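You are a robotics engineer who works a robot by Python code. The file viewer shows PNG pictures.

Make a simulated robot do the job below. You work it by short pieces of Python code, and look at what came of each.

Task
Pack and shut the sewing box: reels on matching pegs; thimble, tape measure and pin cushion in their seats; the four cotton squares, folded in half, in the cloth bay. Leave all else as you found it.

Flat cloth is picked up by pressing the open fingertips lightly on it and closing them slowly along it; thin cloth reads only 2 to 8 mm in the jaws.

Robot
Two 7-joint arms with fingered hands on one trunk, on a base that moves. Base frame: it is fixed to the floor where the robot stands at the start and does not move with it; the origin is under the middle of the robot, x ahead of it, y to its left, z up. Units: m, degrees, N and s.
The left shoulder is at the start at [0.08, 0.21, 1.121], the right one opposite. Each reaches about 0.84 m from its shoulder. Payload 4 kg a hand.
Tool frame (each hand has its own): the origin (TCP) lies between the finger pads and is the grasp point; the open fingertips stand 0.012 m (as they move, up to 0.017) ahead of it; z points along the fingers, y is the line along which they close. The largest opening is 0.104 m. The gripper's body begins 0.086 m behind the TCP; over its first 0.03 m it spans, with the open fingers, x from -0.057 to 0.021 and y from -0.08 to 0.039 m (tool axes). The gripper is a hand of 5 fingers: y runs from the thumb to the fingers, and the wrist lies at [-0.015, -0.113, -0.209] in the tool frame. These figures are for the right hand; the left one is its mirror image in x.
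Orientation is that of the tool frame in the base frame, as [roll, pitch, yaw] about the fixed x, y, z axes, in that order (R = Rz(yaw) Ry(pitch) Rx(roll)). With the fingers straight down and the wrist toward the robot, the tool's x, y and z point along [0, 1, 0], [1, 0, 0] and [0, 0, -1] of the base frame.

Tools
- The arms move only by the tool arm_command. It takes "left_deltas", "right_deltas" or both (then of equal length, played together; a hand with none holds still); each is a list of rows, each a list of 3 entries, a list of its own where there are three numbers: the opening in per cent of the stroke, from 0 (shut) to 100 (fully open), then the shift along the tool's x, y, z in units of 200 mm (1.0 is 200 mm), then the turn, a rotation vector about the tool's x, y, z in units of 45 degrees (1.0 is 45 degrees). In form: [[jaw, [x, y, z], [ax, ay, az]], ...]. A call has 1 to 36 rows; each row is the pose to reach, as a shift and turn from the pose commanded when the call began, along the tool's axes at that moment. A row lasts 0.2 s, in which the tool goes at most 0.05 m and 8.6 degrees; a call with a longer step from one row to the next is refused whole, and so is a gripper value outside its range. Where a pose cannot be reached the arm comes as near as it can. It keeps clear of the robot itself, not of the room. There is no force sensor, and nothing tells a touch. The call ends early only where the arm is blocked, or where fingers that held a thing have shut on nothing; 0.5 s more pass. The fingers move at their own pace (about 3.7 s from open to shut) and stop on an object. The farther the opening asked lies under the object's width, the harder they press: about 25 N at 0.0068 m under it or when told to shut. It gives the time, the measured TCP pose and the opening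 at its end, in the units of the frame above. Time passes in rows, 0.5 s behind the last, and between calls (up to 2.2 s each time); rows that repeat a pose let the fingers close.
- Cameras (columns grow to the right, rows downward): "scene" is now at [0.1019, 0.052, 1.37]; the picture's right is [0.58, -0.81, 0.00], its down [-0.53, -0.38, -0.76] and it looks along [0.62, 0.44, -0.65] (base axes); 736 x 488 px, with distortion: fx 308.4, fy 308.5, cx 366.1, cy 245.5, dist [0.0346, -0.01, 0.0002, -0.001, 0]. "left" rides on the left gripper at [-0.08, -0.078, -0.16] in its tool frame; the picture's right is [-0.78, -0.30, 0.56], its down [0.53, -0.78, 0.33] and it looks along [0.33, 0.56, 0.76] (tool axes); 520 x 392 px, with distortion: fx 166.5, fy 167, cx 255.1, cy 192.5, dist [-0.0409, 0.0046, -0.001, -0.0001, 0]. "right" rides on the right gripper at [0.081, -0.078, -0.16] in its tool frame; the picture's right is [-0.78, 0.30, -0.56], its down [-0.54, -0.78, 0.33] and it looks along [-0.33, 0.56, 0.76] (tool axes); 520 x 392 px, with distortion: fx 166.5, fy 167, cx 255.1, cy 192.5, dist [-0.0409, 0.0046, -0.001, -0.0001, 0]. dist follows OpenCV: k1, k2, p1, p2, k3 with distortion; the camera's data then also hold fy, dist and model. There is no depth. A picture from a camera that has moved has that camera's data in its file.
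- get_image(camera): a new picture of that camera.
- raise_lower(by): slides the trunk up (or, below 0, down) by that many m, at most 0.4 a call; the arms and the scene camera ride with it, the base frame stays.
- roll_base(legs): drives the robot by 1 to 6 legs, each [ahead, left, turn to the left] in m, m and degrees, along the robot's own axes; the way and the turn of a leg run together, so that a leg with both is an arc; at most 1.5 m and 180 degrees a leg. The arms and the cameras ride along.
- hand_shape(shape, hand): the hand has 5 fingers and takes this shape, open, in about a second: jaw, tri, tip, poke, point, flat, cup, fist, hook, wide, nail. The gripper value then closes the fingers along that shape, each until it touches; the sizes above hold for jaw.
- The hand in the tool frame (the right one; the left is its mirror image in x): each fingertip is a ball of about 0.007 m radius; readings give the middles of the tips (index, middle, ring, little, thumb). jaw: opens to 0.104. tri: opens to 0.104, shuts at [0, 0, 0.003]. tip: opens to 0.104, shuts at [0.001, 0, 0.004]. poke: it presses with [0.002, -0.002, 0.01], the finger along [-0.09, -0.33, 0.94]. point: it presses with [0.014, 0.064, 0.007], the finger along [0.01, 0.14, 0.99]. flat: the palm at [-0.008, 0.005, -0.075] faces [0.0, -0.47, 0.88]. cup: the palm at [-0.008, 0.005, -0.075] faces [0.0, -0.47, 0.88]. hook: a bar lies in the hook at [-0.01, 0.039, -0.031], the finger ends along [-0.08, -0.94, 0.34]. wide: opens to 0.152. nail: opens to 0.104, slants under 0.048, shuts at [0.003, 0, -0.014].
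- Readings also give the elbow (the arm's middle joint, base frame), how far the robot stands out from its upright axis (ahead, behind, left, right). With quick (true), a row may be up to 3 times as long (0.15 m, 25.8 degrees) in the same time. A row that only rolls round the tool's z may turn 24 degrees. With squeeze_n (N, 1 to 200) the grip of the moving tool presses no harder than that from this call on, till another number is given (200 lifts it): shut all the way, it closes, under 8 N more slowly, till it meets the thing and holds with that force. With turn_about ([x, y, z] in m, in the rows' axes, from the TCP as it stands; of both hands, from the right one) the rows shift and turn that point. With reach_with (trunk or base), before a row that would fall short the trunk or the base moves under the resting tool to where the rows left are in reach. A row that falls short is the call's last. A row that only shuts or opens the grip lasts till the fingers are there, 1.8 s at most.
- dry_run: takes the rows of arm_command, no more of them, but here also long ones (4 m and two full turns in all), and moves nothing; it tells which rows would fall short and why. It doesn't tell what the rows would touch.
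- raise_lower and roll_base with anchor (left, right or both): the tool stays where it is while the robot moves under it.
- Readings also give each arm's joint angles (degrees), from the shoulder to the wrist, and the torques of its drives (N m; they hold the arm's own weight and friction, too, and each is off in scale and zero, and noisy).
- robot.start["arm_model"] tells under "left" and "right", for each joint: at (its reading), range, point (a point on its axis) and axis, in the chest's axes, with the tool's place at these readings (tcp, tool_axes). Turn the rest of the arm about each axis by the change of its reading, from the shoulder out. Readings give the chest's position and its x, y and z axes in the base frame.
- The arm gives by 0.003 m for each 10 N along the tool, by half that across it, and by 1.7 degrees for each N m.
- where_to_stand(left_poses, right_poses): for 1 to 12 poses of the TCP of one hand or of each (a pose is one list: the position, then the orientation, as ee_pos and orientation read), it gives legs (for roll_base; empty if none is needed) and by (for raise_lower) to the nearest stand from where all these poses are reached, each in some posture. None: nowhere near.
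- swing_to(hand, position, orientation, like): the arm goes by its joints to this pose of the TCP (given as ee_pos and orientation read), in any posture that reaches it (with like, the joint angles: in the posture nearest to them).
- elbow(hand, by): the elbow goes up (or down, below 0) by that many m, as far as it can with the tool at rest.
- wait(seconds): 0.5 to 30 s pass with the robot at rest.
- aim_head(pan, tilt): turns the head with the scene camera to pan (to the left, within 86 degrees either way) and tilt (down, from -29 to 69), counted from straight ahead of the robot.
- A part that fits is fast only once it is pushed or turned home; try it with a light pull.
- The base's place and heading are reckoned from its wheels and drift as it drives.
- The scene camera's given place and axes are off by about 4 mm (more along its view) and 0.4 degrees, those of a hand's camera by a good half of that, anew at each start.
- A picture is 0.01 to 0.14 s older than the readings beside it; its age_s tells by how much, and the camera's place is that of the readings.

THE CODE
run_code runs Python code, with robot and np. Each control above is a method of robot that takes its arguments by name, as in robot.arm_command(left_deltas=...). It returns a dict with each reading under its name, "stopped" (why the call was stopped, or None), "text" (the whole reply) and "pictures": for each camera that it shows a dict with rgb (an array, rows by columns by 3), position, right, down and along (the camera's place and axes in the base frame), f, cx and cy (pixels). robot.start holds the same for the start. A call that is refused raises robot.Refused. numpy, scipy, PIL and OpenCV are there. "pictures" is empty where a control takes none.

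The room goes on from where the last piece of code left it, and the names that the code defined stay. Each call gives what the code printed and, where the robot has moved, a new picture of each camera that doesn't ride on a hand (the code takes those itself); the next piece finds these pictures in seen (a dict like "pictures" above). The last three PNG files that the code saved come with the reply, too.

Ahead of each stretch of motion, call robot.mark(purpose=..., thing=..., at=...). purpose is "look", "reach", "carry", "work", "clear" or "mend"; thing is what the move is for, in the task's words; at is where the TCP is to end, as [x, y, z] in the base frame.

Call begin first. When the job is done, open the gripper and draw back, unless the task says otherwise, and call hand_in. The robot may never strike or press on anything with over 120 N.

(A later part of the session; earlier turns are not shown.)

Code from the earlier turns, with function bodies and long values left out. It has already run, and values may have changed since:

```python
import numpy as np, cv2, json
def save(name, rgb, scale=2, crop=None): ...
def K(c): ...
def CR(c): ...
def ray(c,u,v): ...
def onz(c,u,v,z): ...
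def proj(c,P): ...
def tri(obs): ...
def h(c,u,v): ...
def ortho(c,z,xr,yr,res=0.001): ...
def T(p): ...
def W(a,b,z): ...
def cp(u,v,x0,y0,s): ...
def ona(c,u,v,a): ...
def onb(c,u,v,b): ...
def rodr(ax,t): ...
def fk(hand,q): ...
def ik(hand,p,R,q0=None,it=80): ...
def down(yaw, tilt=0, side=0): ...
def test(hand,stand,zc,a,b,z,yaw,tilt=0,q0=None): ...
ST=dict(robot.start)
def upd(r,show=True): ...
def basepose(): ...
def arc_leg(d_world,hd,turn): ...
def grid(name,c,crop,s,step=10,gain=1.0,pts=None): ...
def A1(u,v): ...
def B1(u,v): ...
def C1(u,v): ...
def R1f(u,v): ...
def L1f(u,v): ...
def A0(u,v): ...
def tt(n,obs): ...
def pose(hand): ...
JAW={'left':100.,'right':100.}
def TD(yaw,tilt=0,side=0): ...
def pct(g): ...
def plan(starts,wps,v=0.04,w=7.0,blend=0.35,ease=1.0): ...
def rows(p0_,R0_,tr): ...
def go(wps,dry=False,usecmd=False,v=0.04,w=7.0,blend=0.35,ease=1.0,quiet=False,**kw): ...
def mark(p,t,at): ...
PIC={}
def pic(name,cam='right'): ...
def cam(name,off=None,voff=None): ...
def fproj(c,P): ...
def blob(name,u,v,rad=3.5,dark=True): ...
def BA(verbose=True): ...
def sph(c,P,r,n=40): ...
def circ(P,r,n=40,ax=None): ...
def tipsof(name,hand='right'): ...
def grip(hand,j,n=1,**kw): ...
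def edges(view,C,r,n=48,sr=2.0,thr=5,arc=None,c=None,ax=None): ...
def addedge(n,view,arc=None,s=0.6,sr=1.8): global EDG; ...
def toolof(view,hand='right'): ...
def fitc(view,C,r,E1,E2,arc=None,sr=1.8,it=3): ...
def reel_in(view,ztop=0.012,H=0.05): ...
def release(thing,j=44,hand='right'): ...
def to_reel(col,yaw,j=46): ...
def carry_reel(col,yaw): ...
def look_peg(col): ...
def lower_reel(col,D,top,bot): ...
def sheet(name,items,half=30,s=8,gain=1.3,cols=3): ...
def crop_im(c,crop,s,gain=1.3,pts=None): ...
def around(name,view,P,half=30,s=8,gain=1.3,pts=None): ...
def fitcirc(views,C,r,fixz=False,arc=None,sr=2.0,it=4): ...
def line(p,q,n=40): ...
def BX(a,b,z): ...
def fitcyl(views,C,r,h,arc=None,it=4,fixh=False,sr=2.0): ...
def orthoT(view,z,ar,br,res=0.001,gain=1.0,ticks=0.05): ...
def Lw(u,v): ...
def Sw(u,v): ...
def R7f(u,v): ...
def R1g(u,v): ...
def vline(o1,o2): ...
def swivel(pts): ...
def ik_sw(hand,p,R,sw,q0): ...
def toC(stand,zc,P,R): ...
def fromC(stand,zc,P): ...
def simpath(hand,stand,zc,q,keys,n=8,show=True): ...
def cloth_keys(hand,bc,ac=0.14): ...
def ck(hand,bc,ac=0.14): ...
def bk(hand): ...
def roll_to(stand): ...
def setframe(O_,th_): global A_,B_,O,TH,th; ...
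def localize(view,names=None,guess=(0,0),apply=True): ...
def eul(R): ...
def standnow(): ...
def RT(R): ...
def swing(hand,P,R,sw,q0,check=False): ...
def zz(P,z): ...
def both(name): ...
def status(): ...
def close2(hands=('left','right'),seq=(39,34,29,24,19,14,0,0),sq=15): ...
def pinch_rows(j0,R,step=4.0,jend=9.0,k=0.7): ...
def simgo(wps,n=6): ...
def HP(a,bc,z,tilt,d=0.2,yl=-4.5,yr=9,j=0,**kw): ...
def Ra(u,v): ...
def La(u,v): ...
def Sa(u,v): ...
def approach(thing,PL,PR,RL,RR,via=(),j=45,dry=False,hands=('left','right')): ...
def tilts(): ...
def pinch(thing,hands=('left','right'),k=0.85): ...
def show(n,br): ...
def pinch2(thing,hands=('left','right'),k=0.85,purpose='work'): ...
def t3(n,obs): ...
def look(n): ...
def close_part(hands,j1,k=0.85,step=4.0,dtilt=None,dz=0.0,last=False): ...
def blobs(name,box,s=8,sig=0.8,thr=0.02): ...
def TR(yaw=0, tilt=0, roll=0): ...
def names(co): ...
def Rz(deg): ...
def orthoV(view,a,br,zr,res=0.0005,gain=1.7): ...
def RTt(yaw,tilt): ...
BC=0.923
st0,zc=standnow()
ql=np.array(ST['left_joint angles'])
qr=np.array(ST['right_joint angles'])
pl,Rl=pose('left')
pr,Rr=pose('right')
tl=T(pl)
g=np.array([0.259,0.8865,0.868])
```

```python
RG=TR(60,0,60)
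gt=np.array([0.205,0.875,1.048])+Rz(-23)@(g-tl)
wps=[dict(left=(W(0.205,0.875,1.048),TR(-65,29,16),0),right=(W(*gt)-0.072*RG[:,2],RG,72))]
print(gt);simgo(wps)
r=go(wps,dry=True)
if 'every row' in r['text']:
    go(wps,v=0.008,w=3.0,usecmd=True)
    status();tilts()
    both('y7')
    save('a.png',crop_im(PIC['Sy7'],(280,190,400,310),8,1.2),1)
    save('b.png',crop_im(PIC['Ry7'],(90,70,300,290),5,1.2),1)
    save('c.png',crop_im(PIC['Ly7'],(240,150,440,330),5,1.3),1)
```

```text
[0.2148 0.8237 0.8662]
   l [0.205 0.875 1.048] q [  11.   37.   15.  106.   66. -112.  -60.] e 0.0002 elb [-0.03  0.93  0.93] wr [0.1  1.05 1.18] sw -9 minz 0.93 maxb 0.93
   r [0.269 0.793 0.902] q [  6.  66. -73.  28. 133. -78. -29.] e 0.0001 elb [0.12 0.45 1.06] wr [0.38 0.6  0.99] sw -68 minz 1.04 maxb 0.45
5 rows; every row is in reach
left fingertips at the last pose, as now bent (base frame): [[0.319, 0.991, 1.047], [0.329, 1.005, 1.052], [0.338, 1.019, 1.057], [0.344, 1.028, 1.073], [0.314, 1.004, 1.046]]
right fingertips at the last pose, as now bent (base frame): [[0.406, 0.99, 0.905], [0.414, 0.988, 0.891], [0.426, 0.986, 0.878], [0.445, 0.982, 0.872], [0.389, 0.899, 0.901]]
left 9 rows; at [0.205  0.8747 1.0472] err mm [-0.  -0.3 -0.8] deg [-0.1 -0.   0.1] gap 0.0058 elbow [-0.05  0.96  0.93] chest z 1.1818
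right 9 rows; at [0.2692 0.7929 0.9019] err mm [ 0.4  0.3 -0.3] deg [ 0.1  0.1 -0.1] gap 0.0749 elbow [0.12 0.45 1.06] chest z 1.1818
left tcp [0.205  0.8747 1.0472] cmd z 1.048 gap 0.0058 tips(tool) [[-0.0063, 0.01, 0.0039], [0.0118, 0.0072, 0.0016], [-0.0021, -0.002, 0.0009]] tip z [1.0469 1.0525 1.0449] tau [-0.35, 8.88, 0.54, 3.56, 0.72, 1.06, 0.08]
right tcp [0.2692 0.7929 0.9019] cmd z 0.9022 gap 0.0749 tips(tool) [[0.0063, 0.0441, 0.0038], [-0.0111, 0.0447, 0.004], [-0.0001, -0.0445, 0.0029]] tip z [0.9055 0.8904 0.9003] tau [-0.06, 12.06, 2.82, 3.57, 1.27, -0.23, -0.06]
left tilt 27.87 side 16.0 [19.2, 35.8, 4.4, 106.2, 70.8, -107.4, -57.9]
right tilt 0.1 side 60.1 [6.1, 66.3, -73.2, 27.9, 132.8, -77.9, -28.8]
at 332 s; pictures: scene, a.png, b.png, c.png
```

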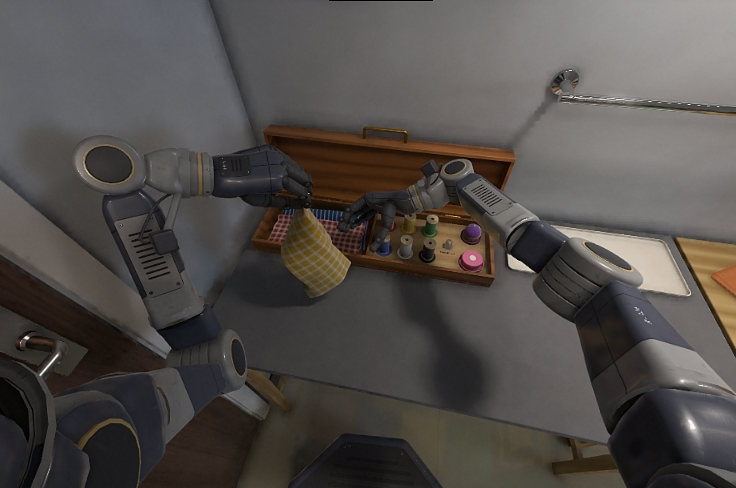

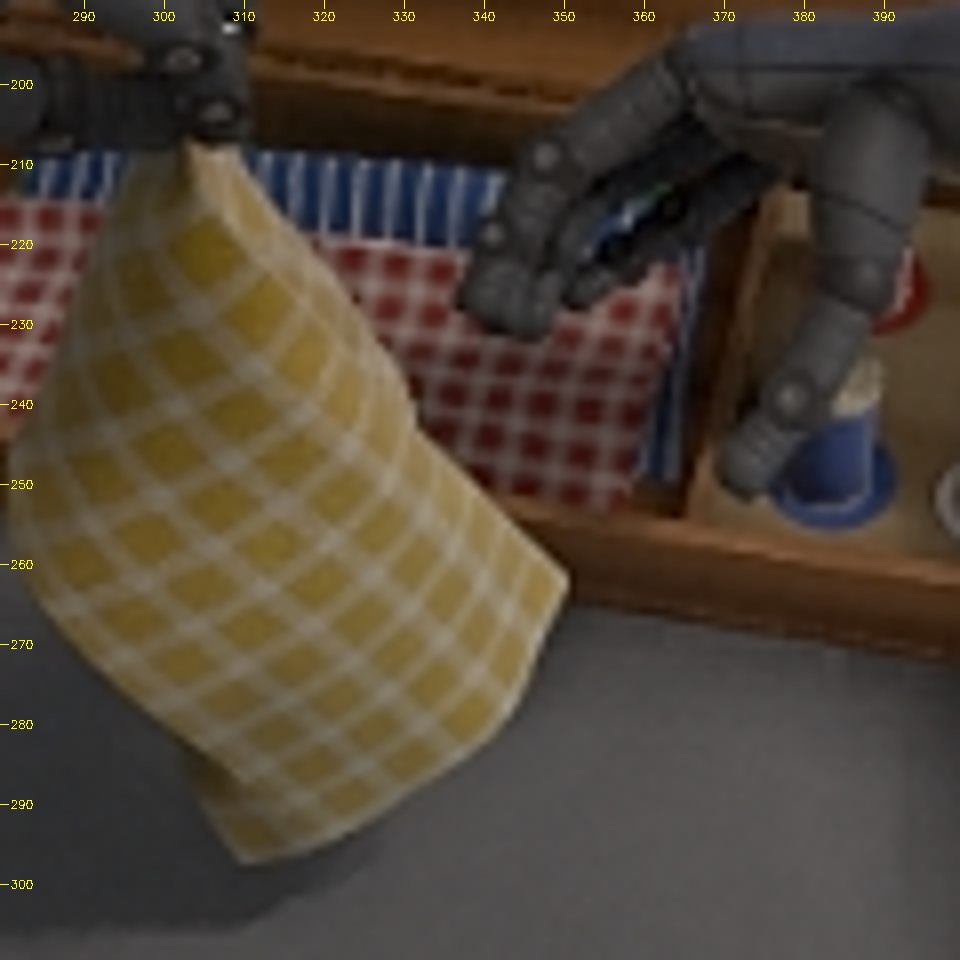

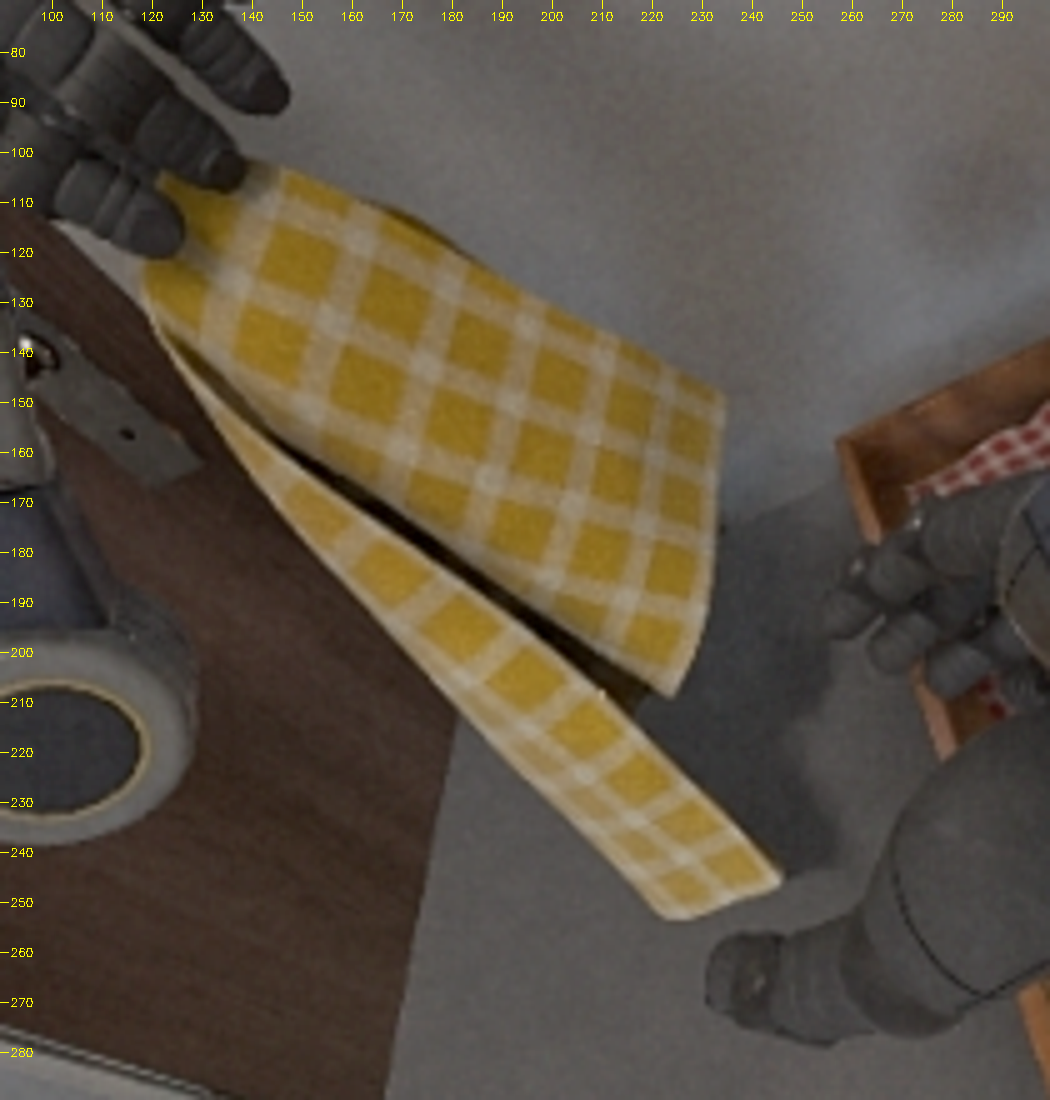

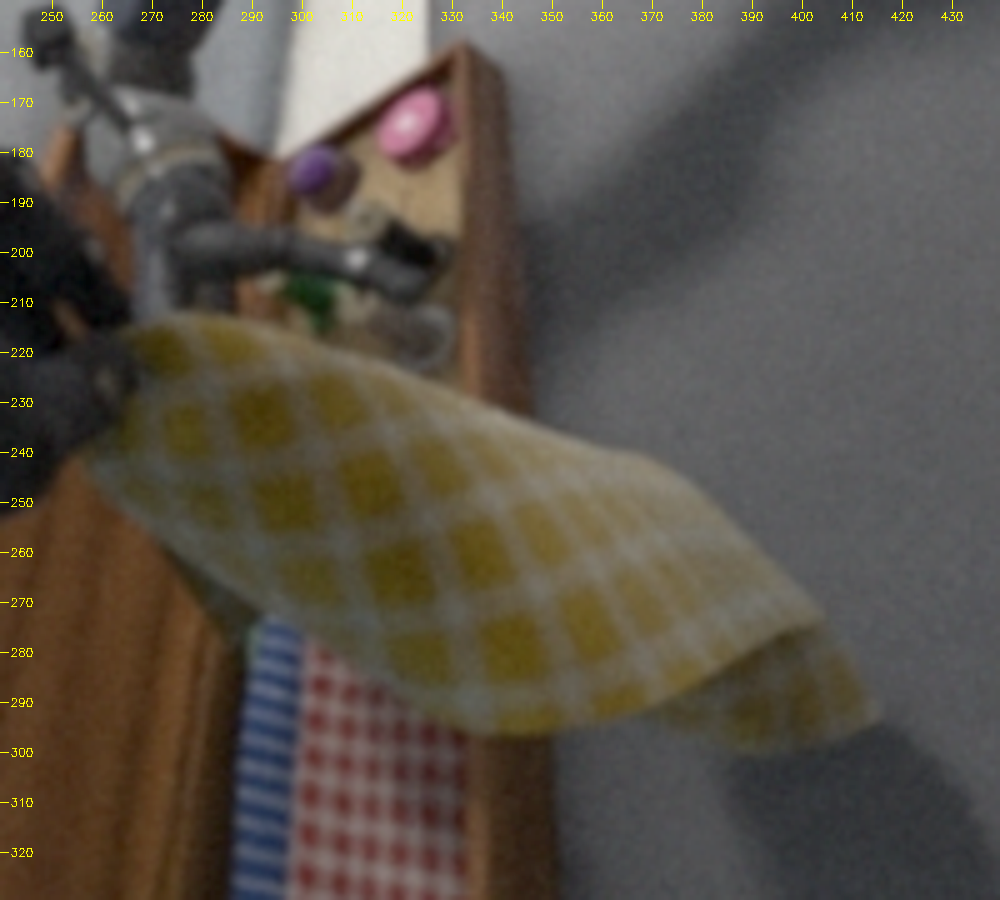

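```python
both('y8')
save('a.png',crop_im(PIC['Sy8'],(310,230,365,300),14,1.2),1)
save('b.png',crop_im(PIC['Ry8'],(180,180,260,265),12,1.2),1)
```

```text
at 332 s; pictures: a.png, b.png
```

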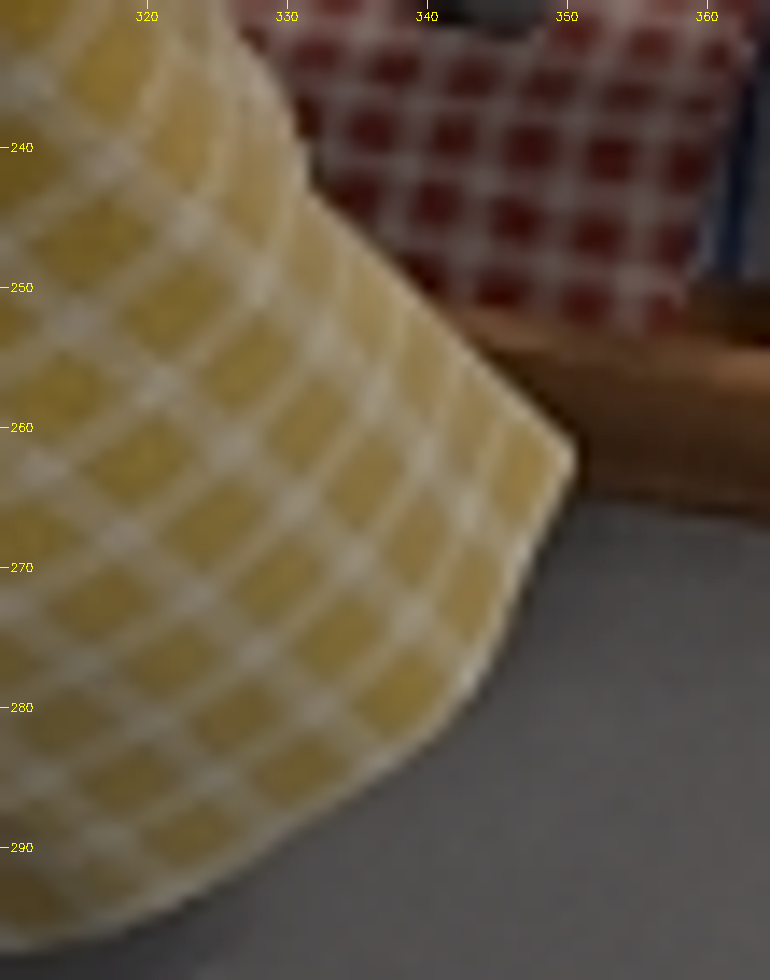

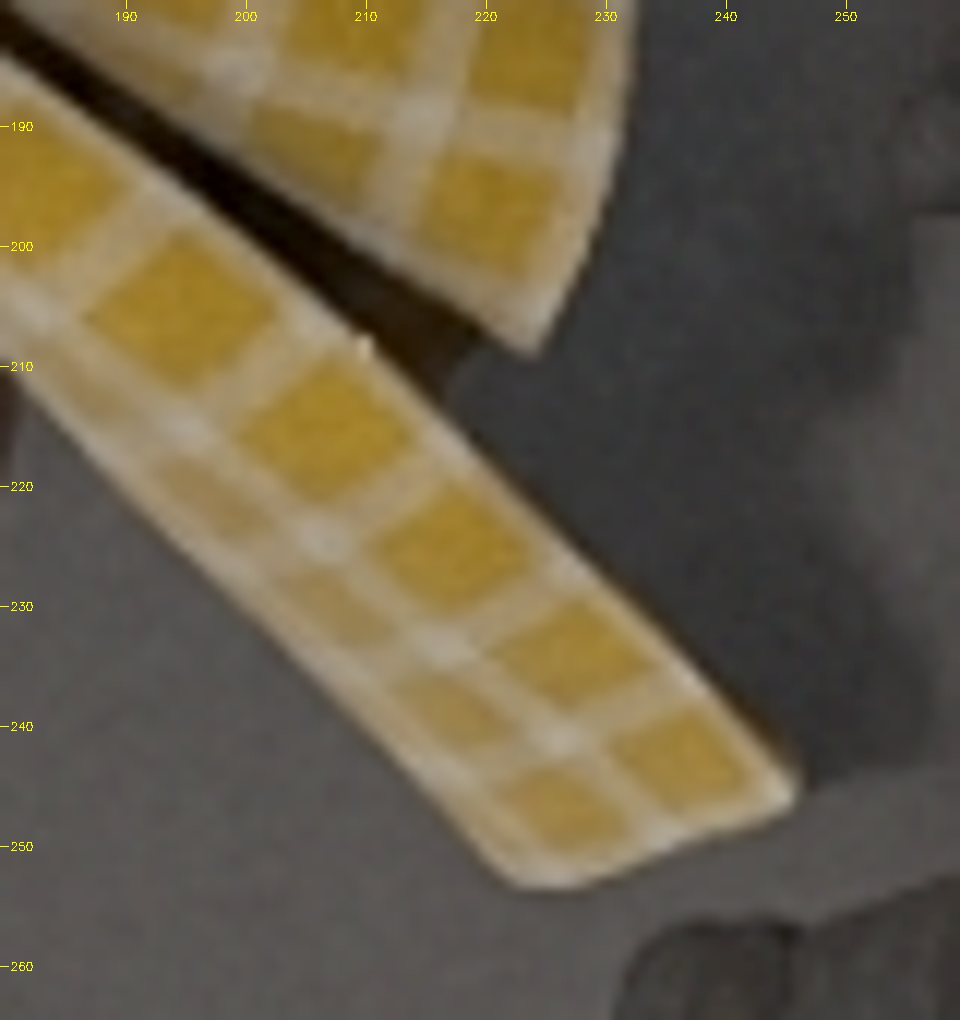

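```python
pr,Rr=pose('right');Y={}
for n_,a_,b_ in (('j0 i5',(245,245.3),(350,262)),('j1 i5',(236.5,236),(346,258.5)),('j2 i5',(227,227),(342.5,255)),
                 ('j0 i4',(234,249.5),(346,269.5)),('j1 i4',(226,241),(343,266)),('j2 i4',(216.5,233.3),(339.8,262)),('j3 i4',(206.5,224.3),(336,258)),
                 ('j0 i3',(224,252),(343,278)),('j1 i3',(216,244),(339,274)),('j2 i3',(208,236.5),(334.7,269.5)),('lobe',(224,208),(330.5,243))):
    p,e=tri([(cam('Ry8'),*a_),(cam('Sy8'),*b_)]);Y[n_]=p;print(n_,T(p),((p-pr)@Rr).round(3),e)
```

```text
j0 i5 [0.2351 0.8036 0.8494] [-0.028 -0.008  0.056] [0.0002, 0.0002]
j1 i5 [0.2312 0.8112 0.8669] [-0.009 -0.003  0.054] [0.0002, 0.0002]
j2 i5 [0.2267 0.8172 0.8851] [ 0.01  -0.     0.051] [0.0008, 0.0008]
j0 i4 [0.2155 0.8074 0.846 ] [-0.022 -0.014  0.075] [0.0016, 0.0016]
j1 i4 [0.2124 0.8132 0.8637] [-0.004 -0.011  0.07 ] [0.0005, 0.0005]
j2 i4 [0.2086 0.8178 0.8827] [ 0.016 -0.009  0.066] [0.0007, 0.0007]
j3 i4 [0.2046 0.8236 0.9012] [ 0.035 -0.005  0.062] [0.0006, 0.0006]
j0 i3 [0.196  0.8109 0.842 ] [-0.016 -0.021  0.093] [0.0003, 0.0003]
j1 i3 [0.1933 0.8176 0.8601] [ 0.003 -0.016  0.089] [0.0006, 0.0006]
j2 i3 [0.191  0.824  0.8776] [ 0.02  -0.012  0.084] [0.0018, 0.0018]
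lobe [0.235  0.8403 0.9045] [0.029 0.024 0.045] [0.0043, 0.0043]
at 332 s; pictures: none, as the robot has not moved
```

```python
PG=pr+Rr@np.array([-0.001,-0.006,0.071]);print(T(PG))
wps=[dict(right=(pr+Rr@np.array([-0.002,-0.004,0.04]),RG,64)),dict(right=(PG,RG,54))]
mark('mend','yellow cotton square',PG)
go(wps,v=0.012,usecmd=True)
rw=[[float(j),[0,0,0],[0,0,0]] for j in (48,42,36,30,24,18,12,0,0)]
upd(robot.arm_command(right_deltas=rw,squeeze_n=15));JAW['right']=0.
status()
both('y9')
save('a.png',crop_im(PIC['Sy9'],(280,190,400,310),8,1.2),1)
save('b.png',crop_im(PIC['Ry9'],(130,120,330,300),5,1.3),1)
```

```text
[0.2133 0.8181 0.8656]
right 7 rows; at [0.2133 0.8183 0.8656] err mm [ 0.   0.2 -0. ] deg [ 0.1  0.1 -0. ] gap 0.0558 elbow [0.1  0.43 1.02] chest z 1.1818
left tcp [0.205  0.8746 1.0472] cmd z 1.048 gap 0.0058 tips(tool) [[-0.0063, 0.01, 0.0039], [0.0118, 0.0072, 0.0016], [-0.0021, -0.002, 0.0009]] tip z [1.0469 1.0525 1.0449] tau [-0.06, 9.13, 0.9, 3.25, 0.77, 1.01, 0.03]
right tcp [0.2133 0.8185 0.8657] cmd z 0.8656 gap 0.013 tips(tool) [[0.0058, 0.0114, 0.0024], [-0.0108, 0.0136, 0.0024], [0.0006, -0.0021, -0.0012]] tip z [0.8696 0.8552 0.8668] tau [-0.1, 10.74, 3.49, 4.18, 1.18, -0.16, -0.07]
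at 339 s; pictures: scene, a.png, b.png
```

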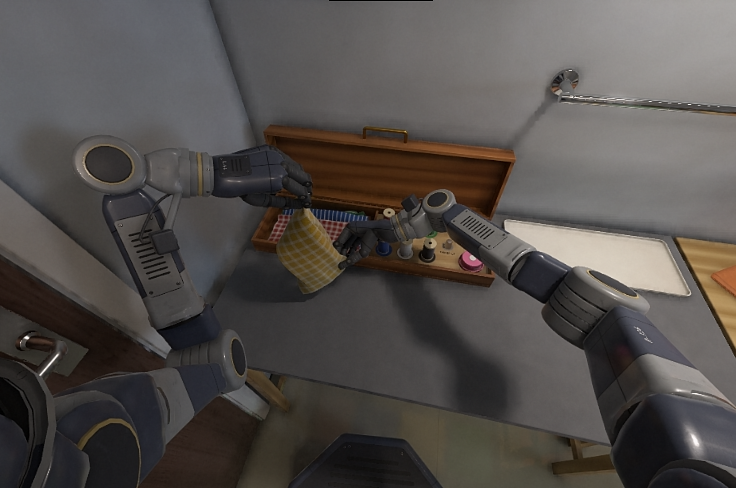

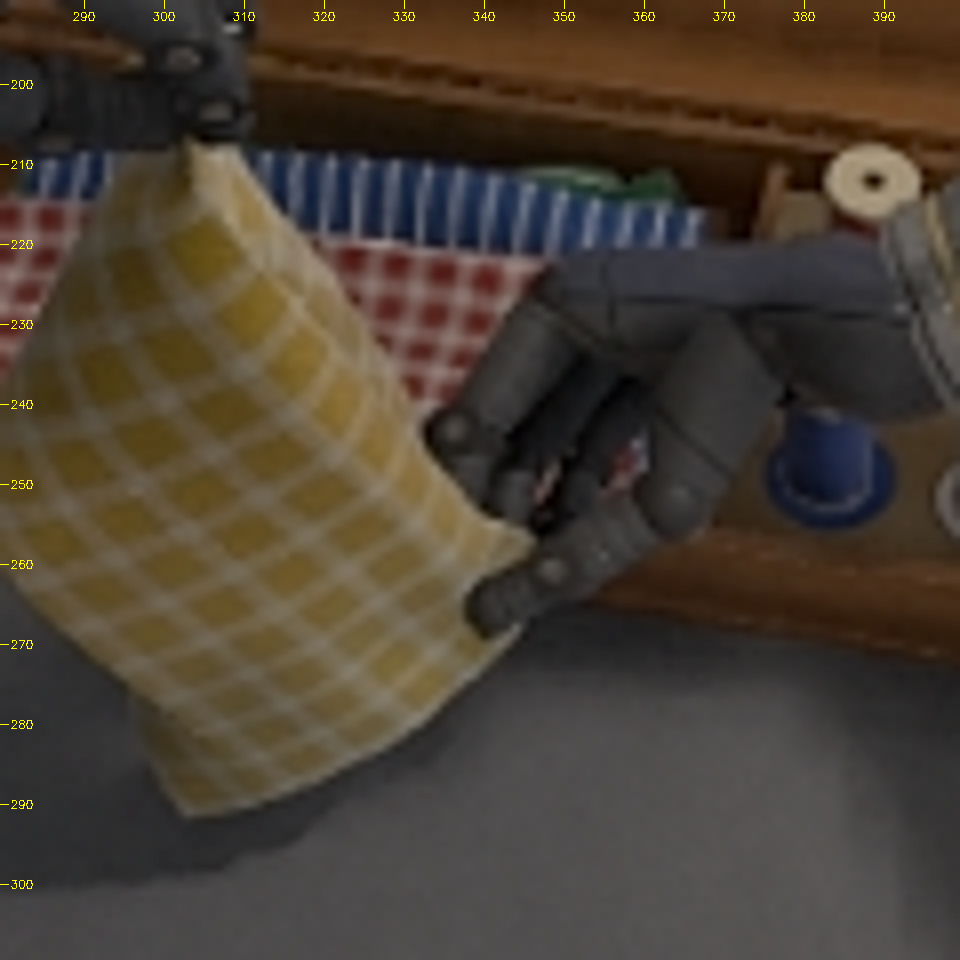

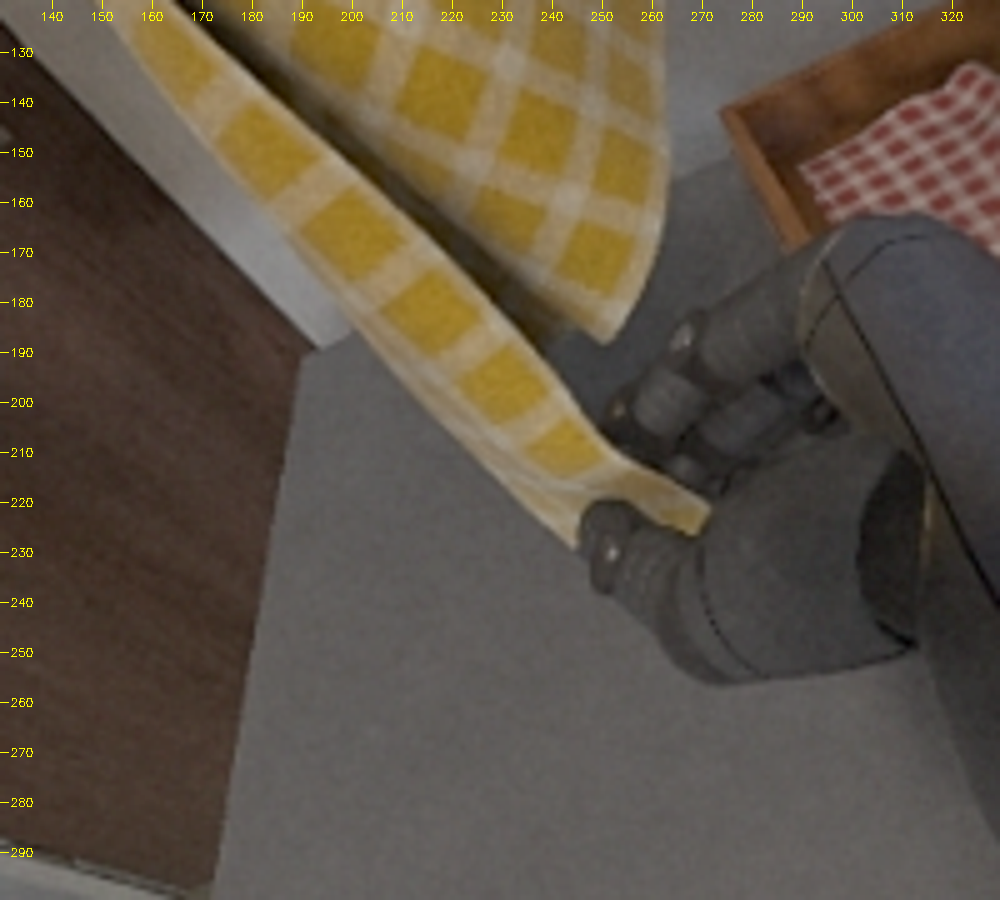

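```python
pl,_=pose('left');pr,_=pose('right');tl,tr_=T(pl),T(pr)
c0=(tl+tr_)/2;d0=np.linalg.norm(tl-tr_);el0=np.degrees(np.arctan2(tl[2]-tr_[2],tl[1]-tr_[1]));print(c0,d0,el0)
D=0.192;c1=np.array([0.25,BC-0.004,0.968])
wps=[]
for s in (0.25,0.5,0.75,1.0):
    el=np.radians(el0*(1-s));c=c0+(c1-c0)*s;dd=d0+(D-d0)*s-0.004*np.sin(np.pi*s)
    u=np.array([-0.04*(1-s)+0.0127*s,np.cos(el),np.sin(el)]);u/=np.linalg.norm(u)
    sy=min(1,s*1.25)
    Rl=TR(-65+58*sy,29-17*s,16*(1-s));Rr_=TR(60-49.5*min(1,s*1.15),12*s,60*(1-s))
    Pl=W(*(c+u*dd/2));Pr=W(*(c-u*dd/2))
    wps.append(dict(left=(Pl,Rl,0),right=(Pr,Rr_,0)))
    cl=Pl+Rl@np.array([-0.08,-0.078,-0.16]);cr=Pr+Rr_@np.array([0.081,-0.078,-0.16]);print(s,np.linalg.norm(cl-cr).round(3))
kw=dict(d=0.194,yl=-6,yr=9.5)
wps.append(HP(0.293,BC,0.962,9,**kw))
simgo(wps)
r=go(wps,dry=True,v=0.015,w=5)
```

```text
[0.2091 0.8466 0.9565] 0.1901412895717286 72.83568493090776
0.25 0.293
0.5 0.207
0.75 0.111
1.0 0.067
   l [0.217 0.919 1.036] q [  21.   34.    4.  111.   57. -104.  -49.] e 0.0 elb [-0.06  0.96  0.92] wr [0.08 1.05 1.18] sw -2 minz 0.92 maxb 0.96
   l [0.228 0.958 1.018] q [ 21.  32.   3. 113.  42. -99. -38.] e 0.0 elb [-0.06  0.95  0.92] wr [0.07 1.04 1.17] sw -2 minz 0.92 maxb 0.96
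   l [0.24  0.991 0.995] q [ 19.  30.   2. 113.  26. -95. -26.] e 0.0 elb [-0.07  0.95  0.91] wr [0.08 1.02 1.16] sw -1 minz 0.91 maxb 0.95
   l [0.251 1.015 0.968] q [ 20.  31.   3. 106.  25. -94. -24.] e 0.0002 elb [-0.06  0.95  0.92] wr [0.1  1.05 1.15] sw -2 minz 0.91 maxb 0.95
   l [0.294 1.02  0.962] q [ 18.  38.   1.  94.  21. -91. -23.] e 0.0 elb [-0.04  0.96  0.93] wr [0.15 1.05 1.15] sw -1 minz 0.92 maxb 0.96
   r [0.222 0.81  0.883] q [ 27.  64. -93.  75. 110. -37.   2.] e 0.0001 elb [0.09 0.36 1.05] wr [0.25 0.61 1.02] sw -76 minz 1.02 maxb 0.42
   r [0.231 0.808 0.907] q [  26.   80. -104.   93.   53.  -29.   73.] e 0.0001 elb [0.12 0.35 1.13] wr [0.17 0.64 1.07] sw -92 minz 1.07 maxb 0.35
   r [0.24  0.811 0.936] q [ 14.  83. -98.  98.  36. -62.  94.] e 0.0002 elb [0.14 0.41 1.15] wr [0.12 0.71 1.11] sw -90 minz 1.13 maxb 0.41
   r [0.249 0.823 0.968] q [ -1.  91. -98.  90.  42. -81.  93.] e 0.0 elb [0.15 0.49 1.19] wr [0.1  0.78 1.15] sw -96 minz 1.16 maxb 0.49
   r [0.292 0.826 0.962] q [ -1.  90. -97.  79.  45. -76.  85.] e 0.0 elb [0.15 0.49 1.19] wr [0.15 0.79 1.15] sw -96 minz 1.19 maxb 0.49
21 rows; every row is in reach
left fingertips at the last pose, as now bent (base frame): [[0.37, 1.165, 0.96], [0.363, 1.181, 0.962], [0.357, 1.197, 0.963], [0.355, 1.211, 0.976], [0.357, 1.166, 0.962]]
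right fingertips at the last pose, as now bent (base frame): [[0.421, 0.994, 0.959], [0.429, 0.979, 0.961], [0.432, 0.962, 0.963], [0.439, 0.948, 0.975], [0.411, 0.983, 0.961]]
at 340 s; pictures: scene
```

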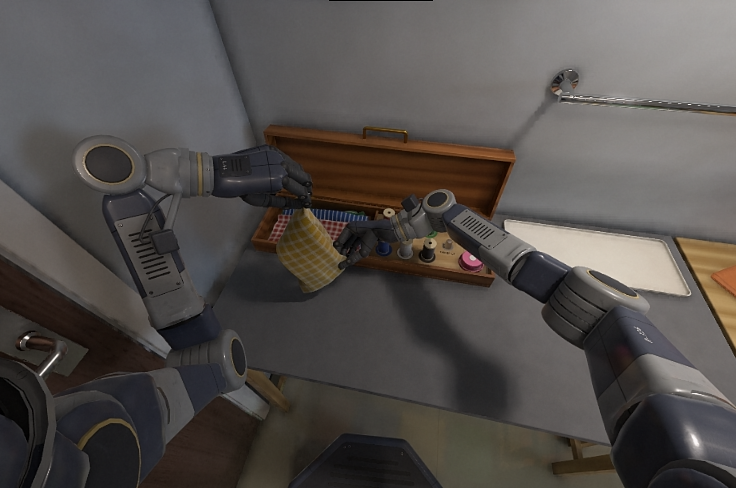

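```python
mark('carry','yellow cotton square',W(0.41,BC,0.81))
go(wps,v=0.015,w=5,usecmd=True)
status()
look('y10')
save('c.png',np.vstack([orthoV(v+'y10',0.303,(0.77,1.09),(0.78,0.98)) for v in 'RLS']),1)
```

```text
left 21 rows; at [0.2944 1.0197 0.9613] err mm [ 0.1 -0.3 -0.7] deg [-0.3 -0.1  0.2] gap 0.0022 elbow [-0.04  0.97  0.93] chest z 1.1783
right 21 rows; at [0.2911 0.8271 0.962 ] err mm [-0.7  1.1  0. ] deg [-0.  -0.1 -0.2] gap 0.0065 elbow [0.15 0.49 1.19] chest z 1.1783
left tcp [0.2944 1.0197 0.9613] cmd z 0.962 gap 0.0022 tips(tool) [[-0.0073, 0.0106, 0.0042], [0.0115, 0.0043, 0.0033], [-0.0023, -0.0018, 0.0015]] tip z [0.9589 0.9587 0.9595] tau [0.32, 10.38, 0.94, 5.17, 0.38, 1.04, 0.02]
right tcp [0.2911 0.8271 0.962 ] cmd z 0.962 gap 0.0065 tips(tool) [[0.0054, 0.0112, 0.0039], [-0.011, 0.0121, 0.0027], [0.0, -0.0018, 0.0001]] tip z [0.9599 0.9612 0.9616] tau [-0.02, 10.66, 4.16, -0.06, -1.2, 0.09, 0.08]
at 345 s; pictures: scene, b.png, a.png, c.png
```

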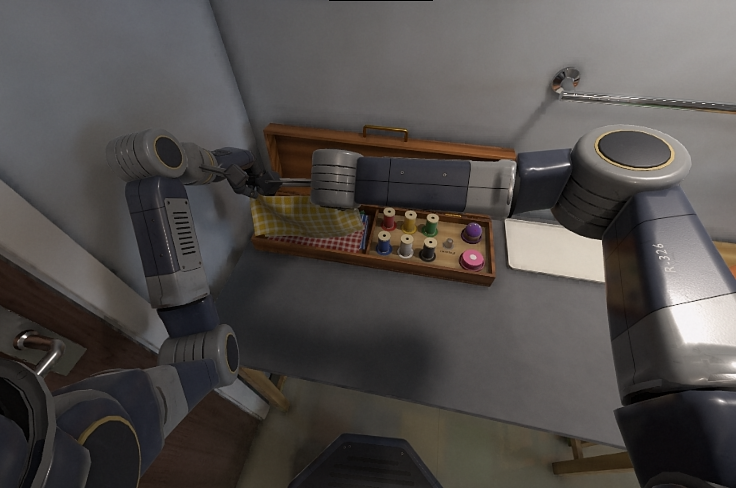

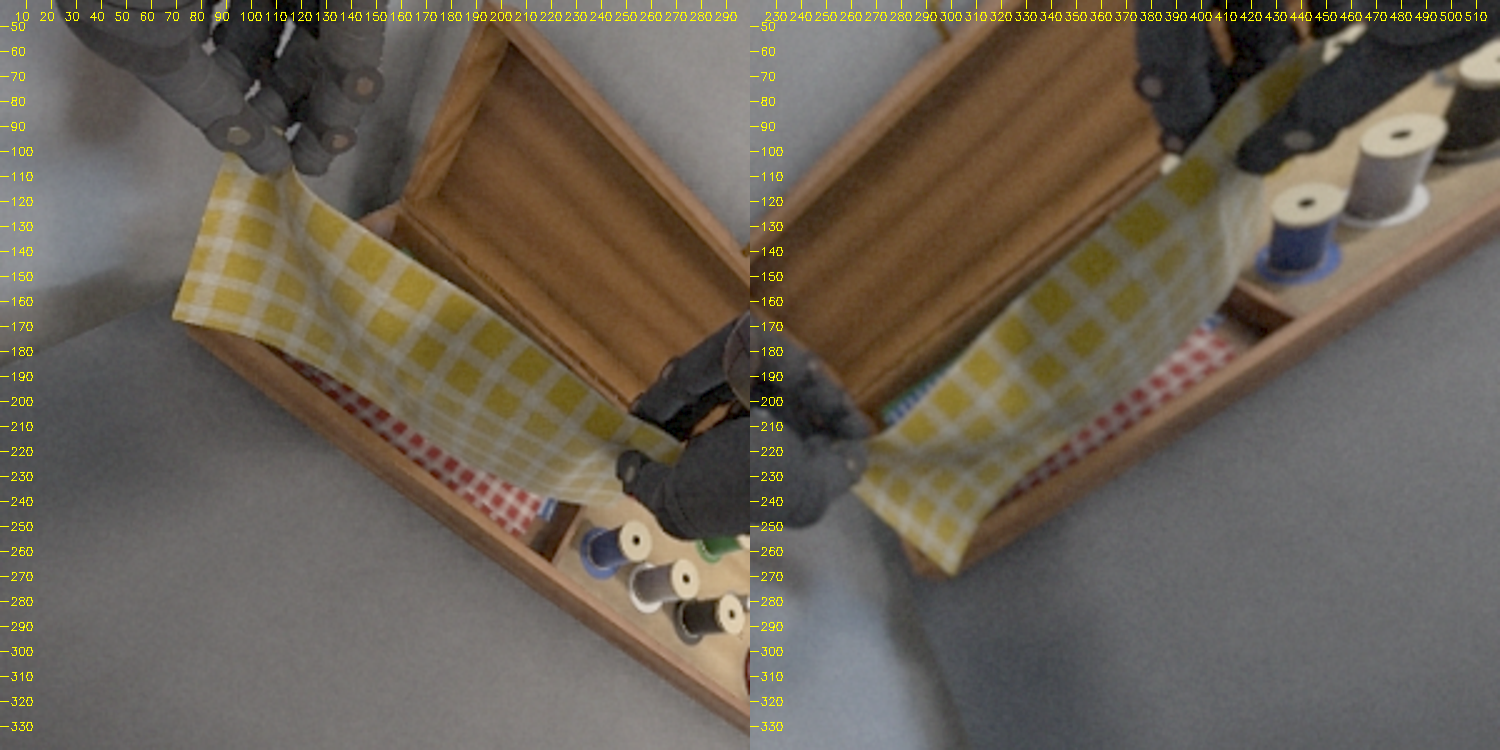

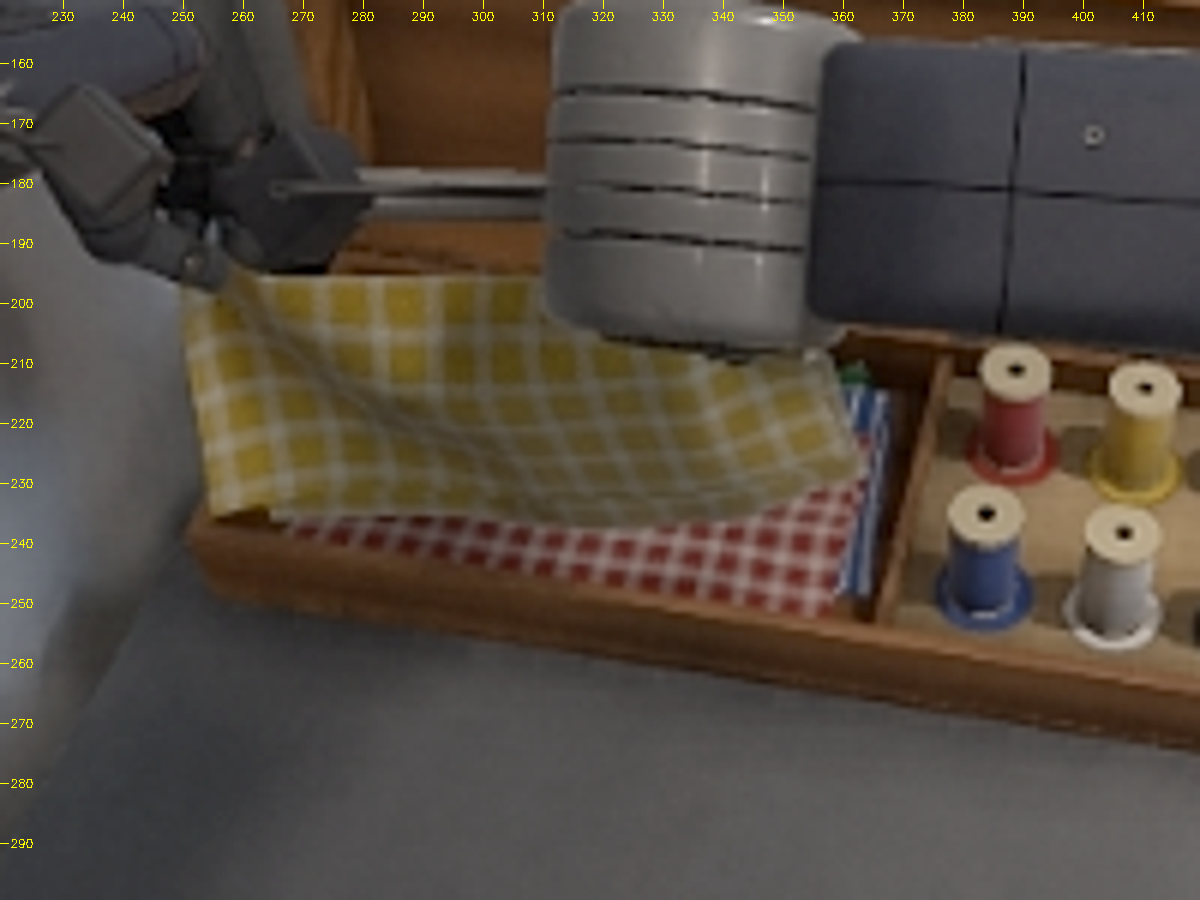

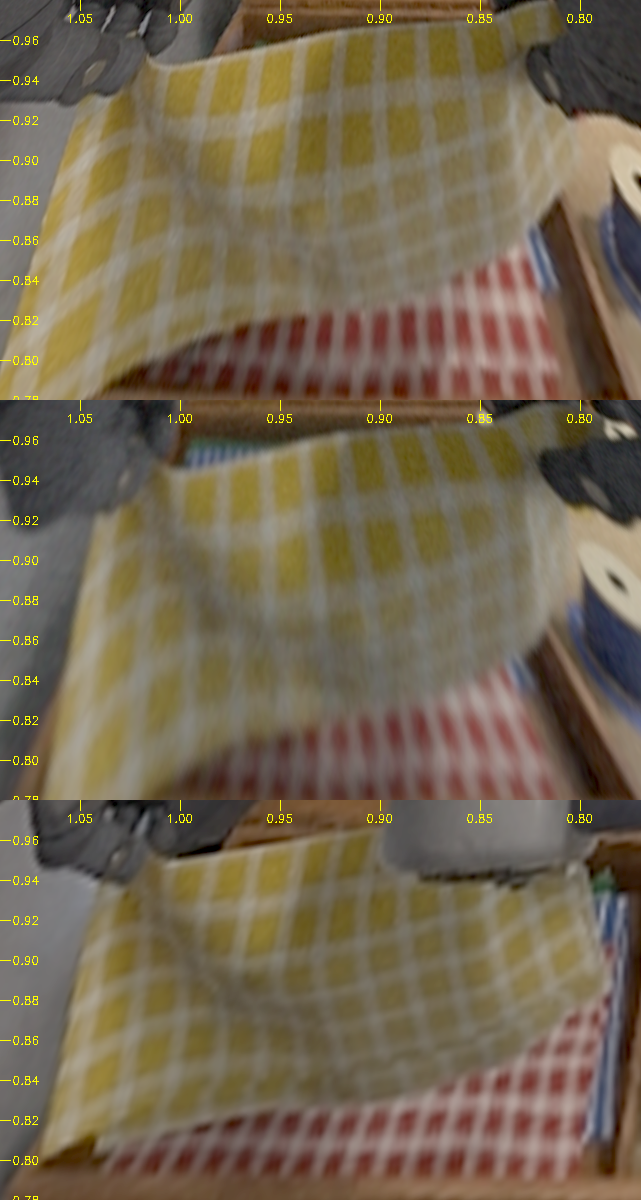

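```python
t3('near left',[('Ry10',69,167),('Ly10',302,269),('Sy10',254.5,235.5)])
t3('near right',[('Ry10',247,242),('Ly10',425,131),('Sy10',363,226)])
t3('near right',[('Ly10',425,131),('Sy10',363,226)])
t3('near right',[('Ly10',412,155),('Sy10',363,227)])
t3('mid',[('Ry10',178,222),('Sy10',318,237.5)])
save('a.png',crop_im(PIC['Ry10'],(55,85,275,260),5.5,1.5),1)
save('b.png',crop_im(PIC['Ly10'],(250,70,450,280),5.5,1.5),1)
```

```text
near left [0.2535 1.0272 0.8692] [0.0014, 0.0015, 0.0018]
near right [0.3164 0.7894 0.8784] [0.0046, 0.0048, 0.0005]
near right [0.3154 0.7905 0.8765] [0.0025, 0.0025]
near right [0.327  0.7992 0.8433] [0.014, 0.014]
mid [0.2916 0.8929 0.8459] [0.0012, 0.0012]
at 345 s; pictures: a.png, b.png
```

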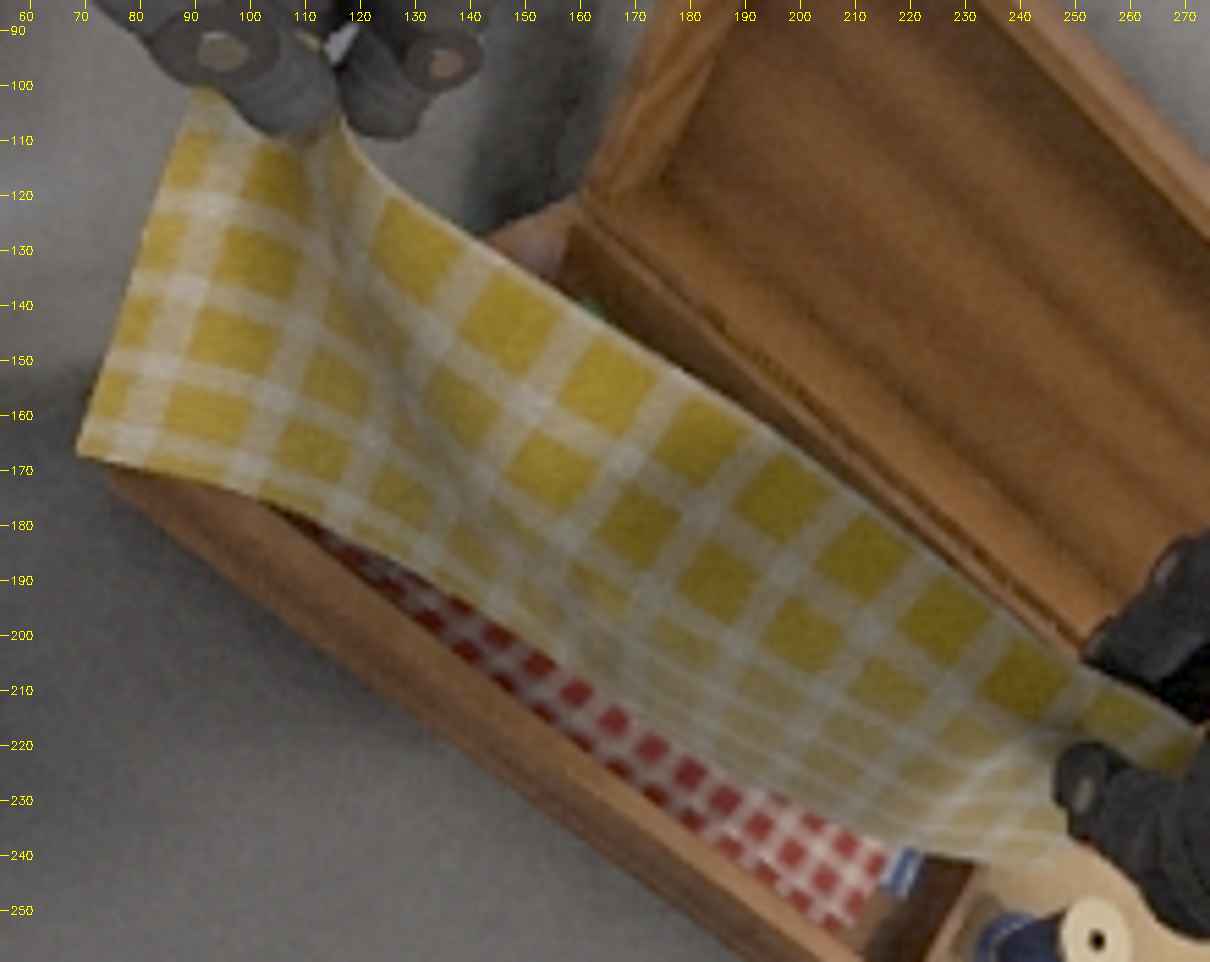

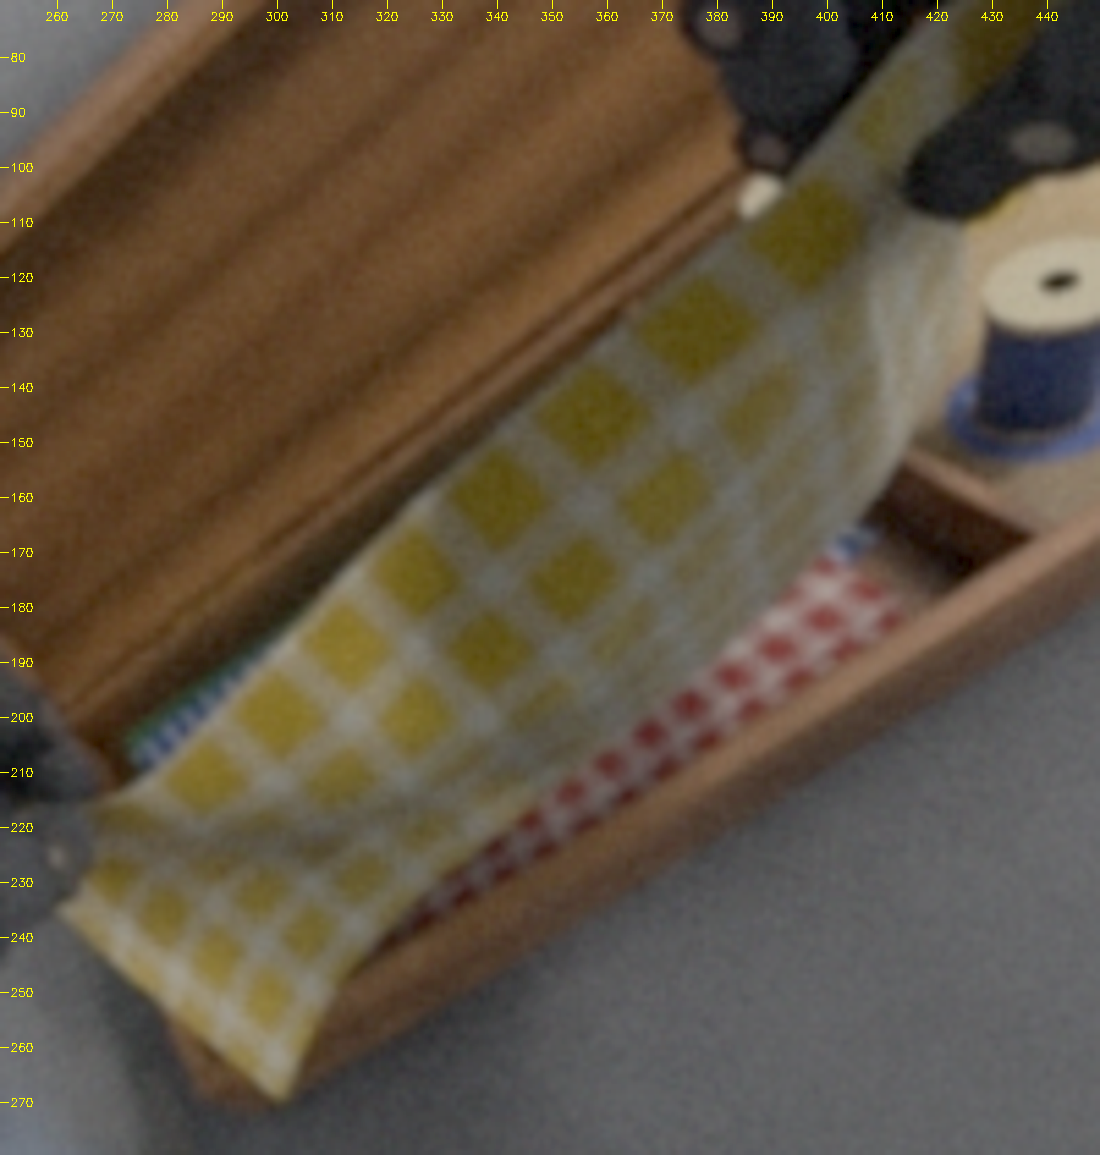

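```python
def HP2(al,ar,zl,zr,tl_,tr2,bc=0.930,d=0.191,yl=-6,yr=9.5,j=0,**k):
    return dict(left=(W(al,bc+d/2,zl),TD(yl,tl_),j),right=(W(ar,bc-d/2,zr),TD(yr,tr2),j),**k)
wps=[HP2(0.319,0.293,0.928,0.922,14,-4,d=0.190)]
simgo(wps)
go(wps,v=0.008,w=3,usecmd=True)
status()
look('y11')
save('c.png',np.vstack([orthoT(v+'y11',0.776,(0.26,0.41),(0.77,1.10),0.0004,1.7,0.02) for v in 'RLS']),1)
```

```text
l [0.319 1.025 0.928] q [ 21.  34.  -2.  90.  25. -78. -25.] e 0.0 elb [-0.06  0.96  0.92] wr [0.16 1.06 1.1 ] sw 1 minz 0.92 maxb 0.97
   r [0.293 0.835 0.922] q [ -5.  87. -95.  66.  58. -73.  73.] e 0.0001 elb [0.15 0.51 1.17] wr [0.2  0.8  1.14] sw -93 minz 1.17 maxb 0.51
left 7 rows; at [0.3184 1.0243 0.9274] err mm [-0.6 -0.7 -0.6] deg [ 0.1 -0.1  0.3] gap 0.0022 elbow [-0.06  0.96  0.92] chest z 1.1826
right 7 rows; at [0.2929 0.836  0.9218] err mm [-0.1  1.  -0.2] deg [-0.  -0.2 -0.2] gap 0.0065 elbow [0.14 0.51 1.17] chest z 1.1826
left tcp [0.3184 1.0243 0.9274] cmd z 0.928 gap 0.0022 tips(tool) [[-0.0073, 0.0106, 0.0042], [0.0115, 0.0043, 0.0033], [-0.0023, -0.0018, 0.0015]] tip z [0.9259 0.9252 0.9255] tau [0.06, 10.46, 0.47, 5.22, 0.41, 1.04, 0.06]
right tcp [0.2929 0.836  0.9218] cmd z 0.922 gap 0.0065 tips(tool) [[0.0054, 0.0112, 0.0039], [-0.011, 0.0121, 0.0027], [0.0, -0.0018, 0.0001]] tip z [0.9171 0.9183 0.9218] tau [-0.06, 12.09, 4.01, 0.12, -0.84, 0.33, 0.04]
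at 349 s; pictures: scene, b.png, a.png, c.png
```

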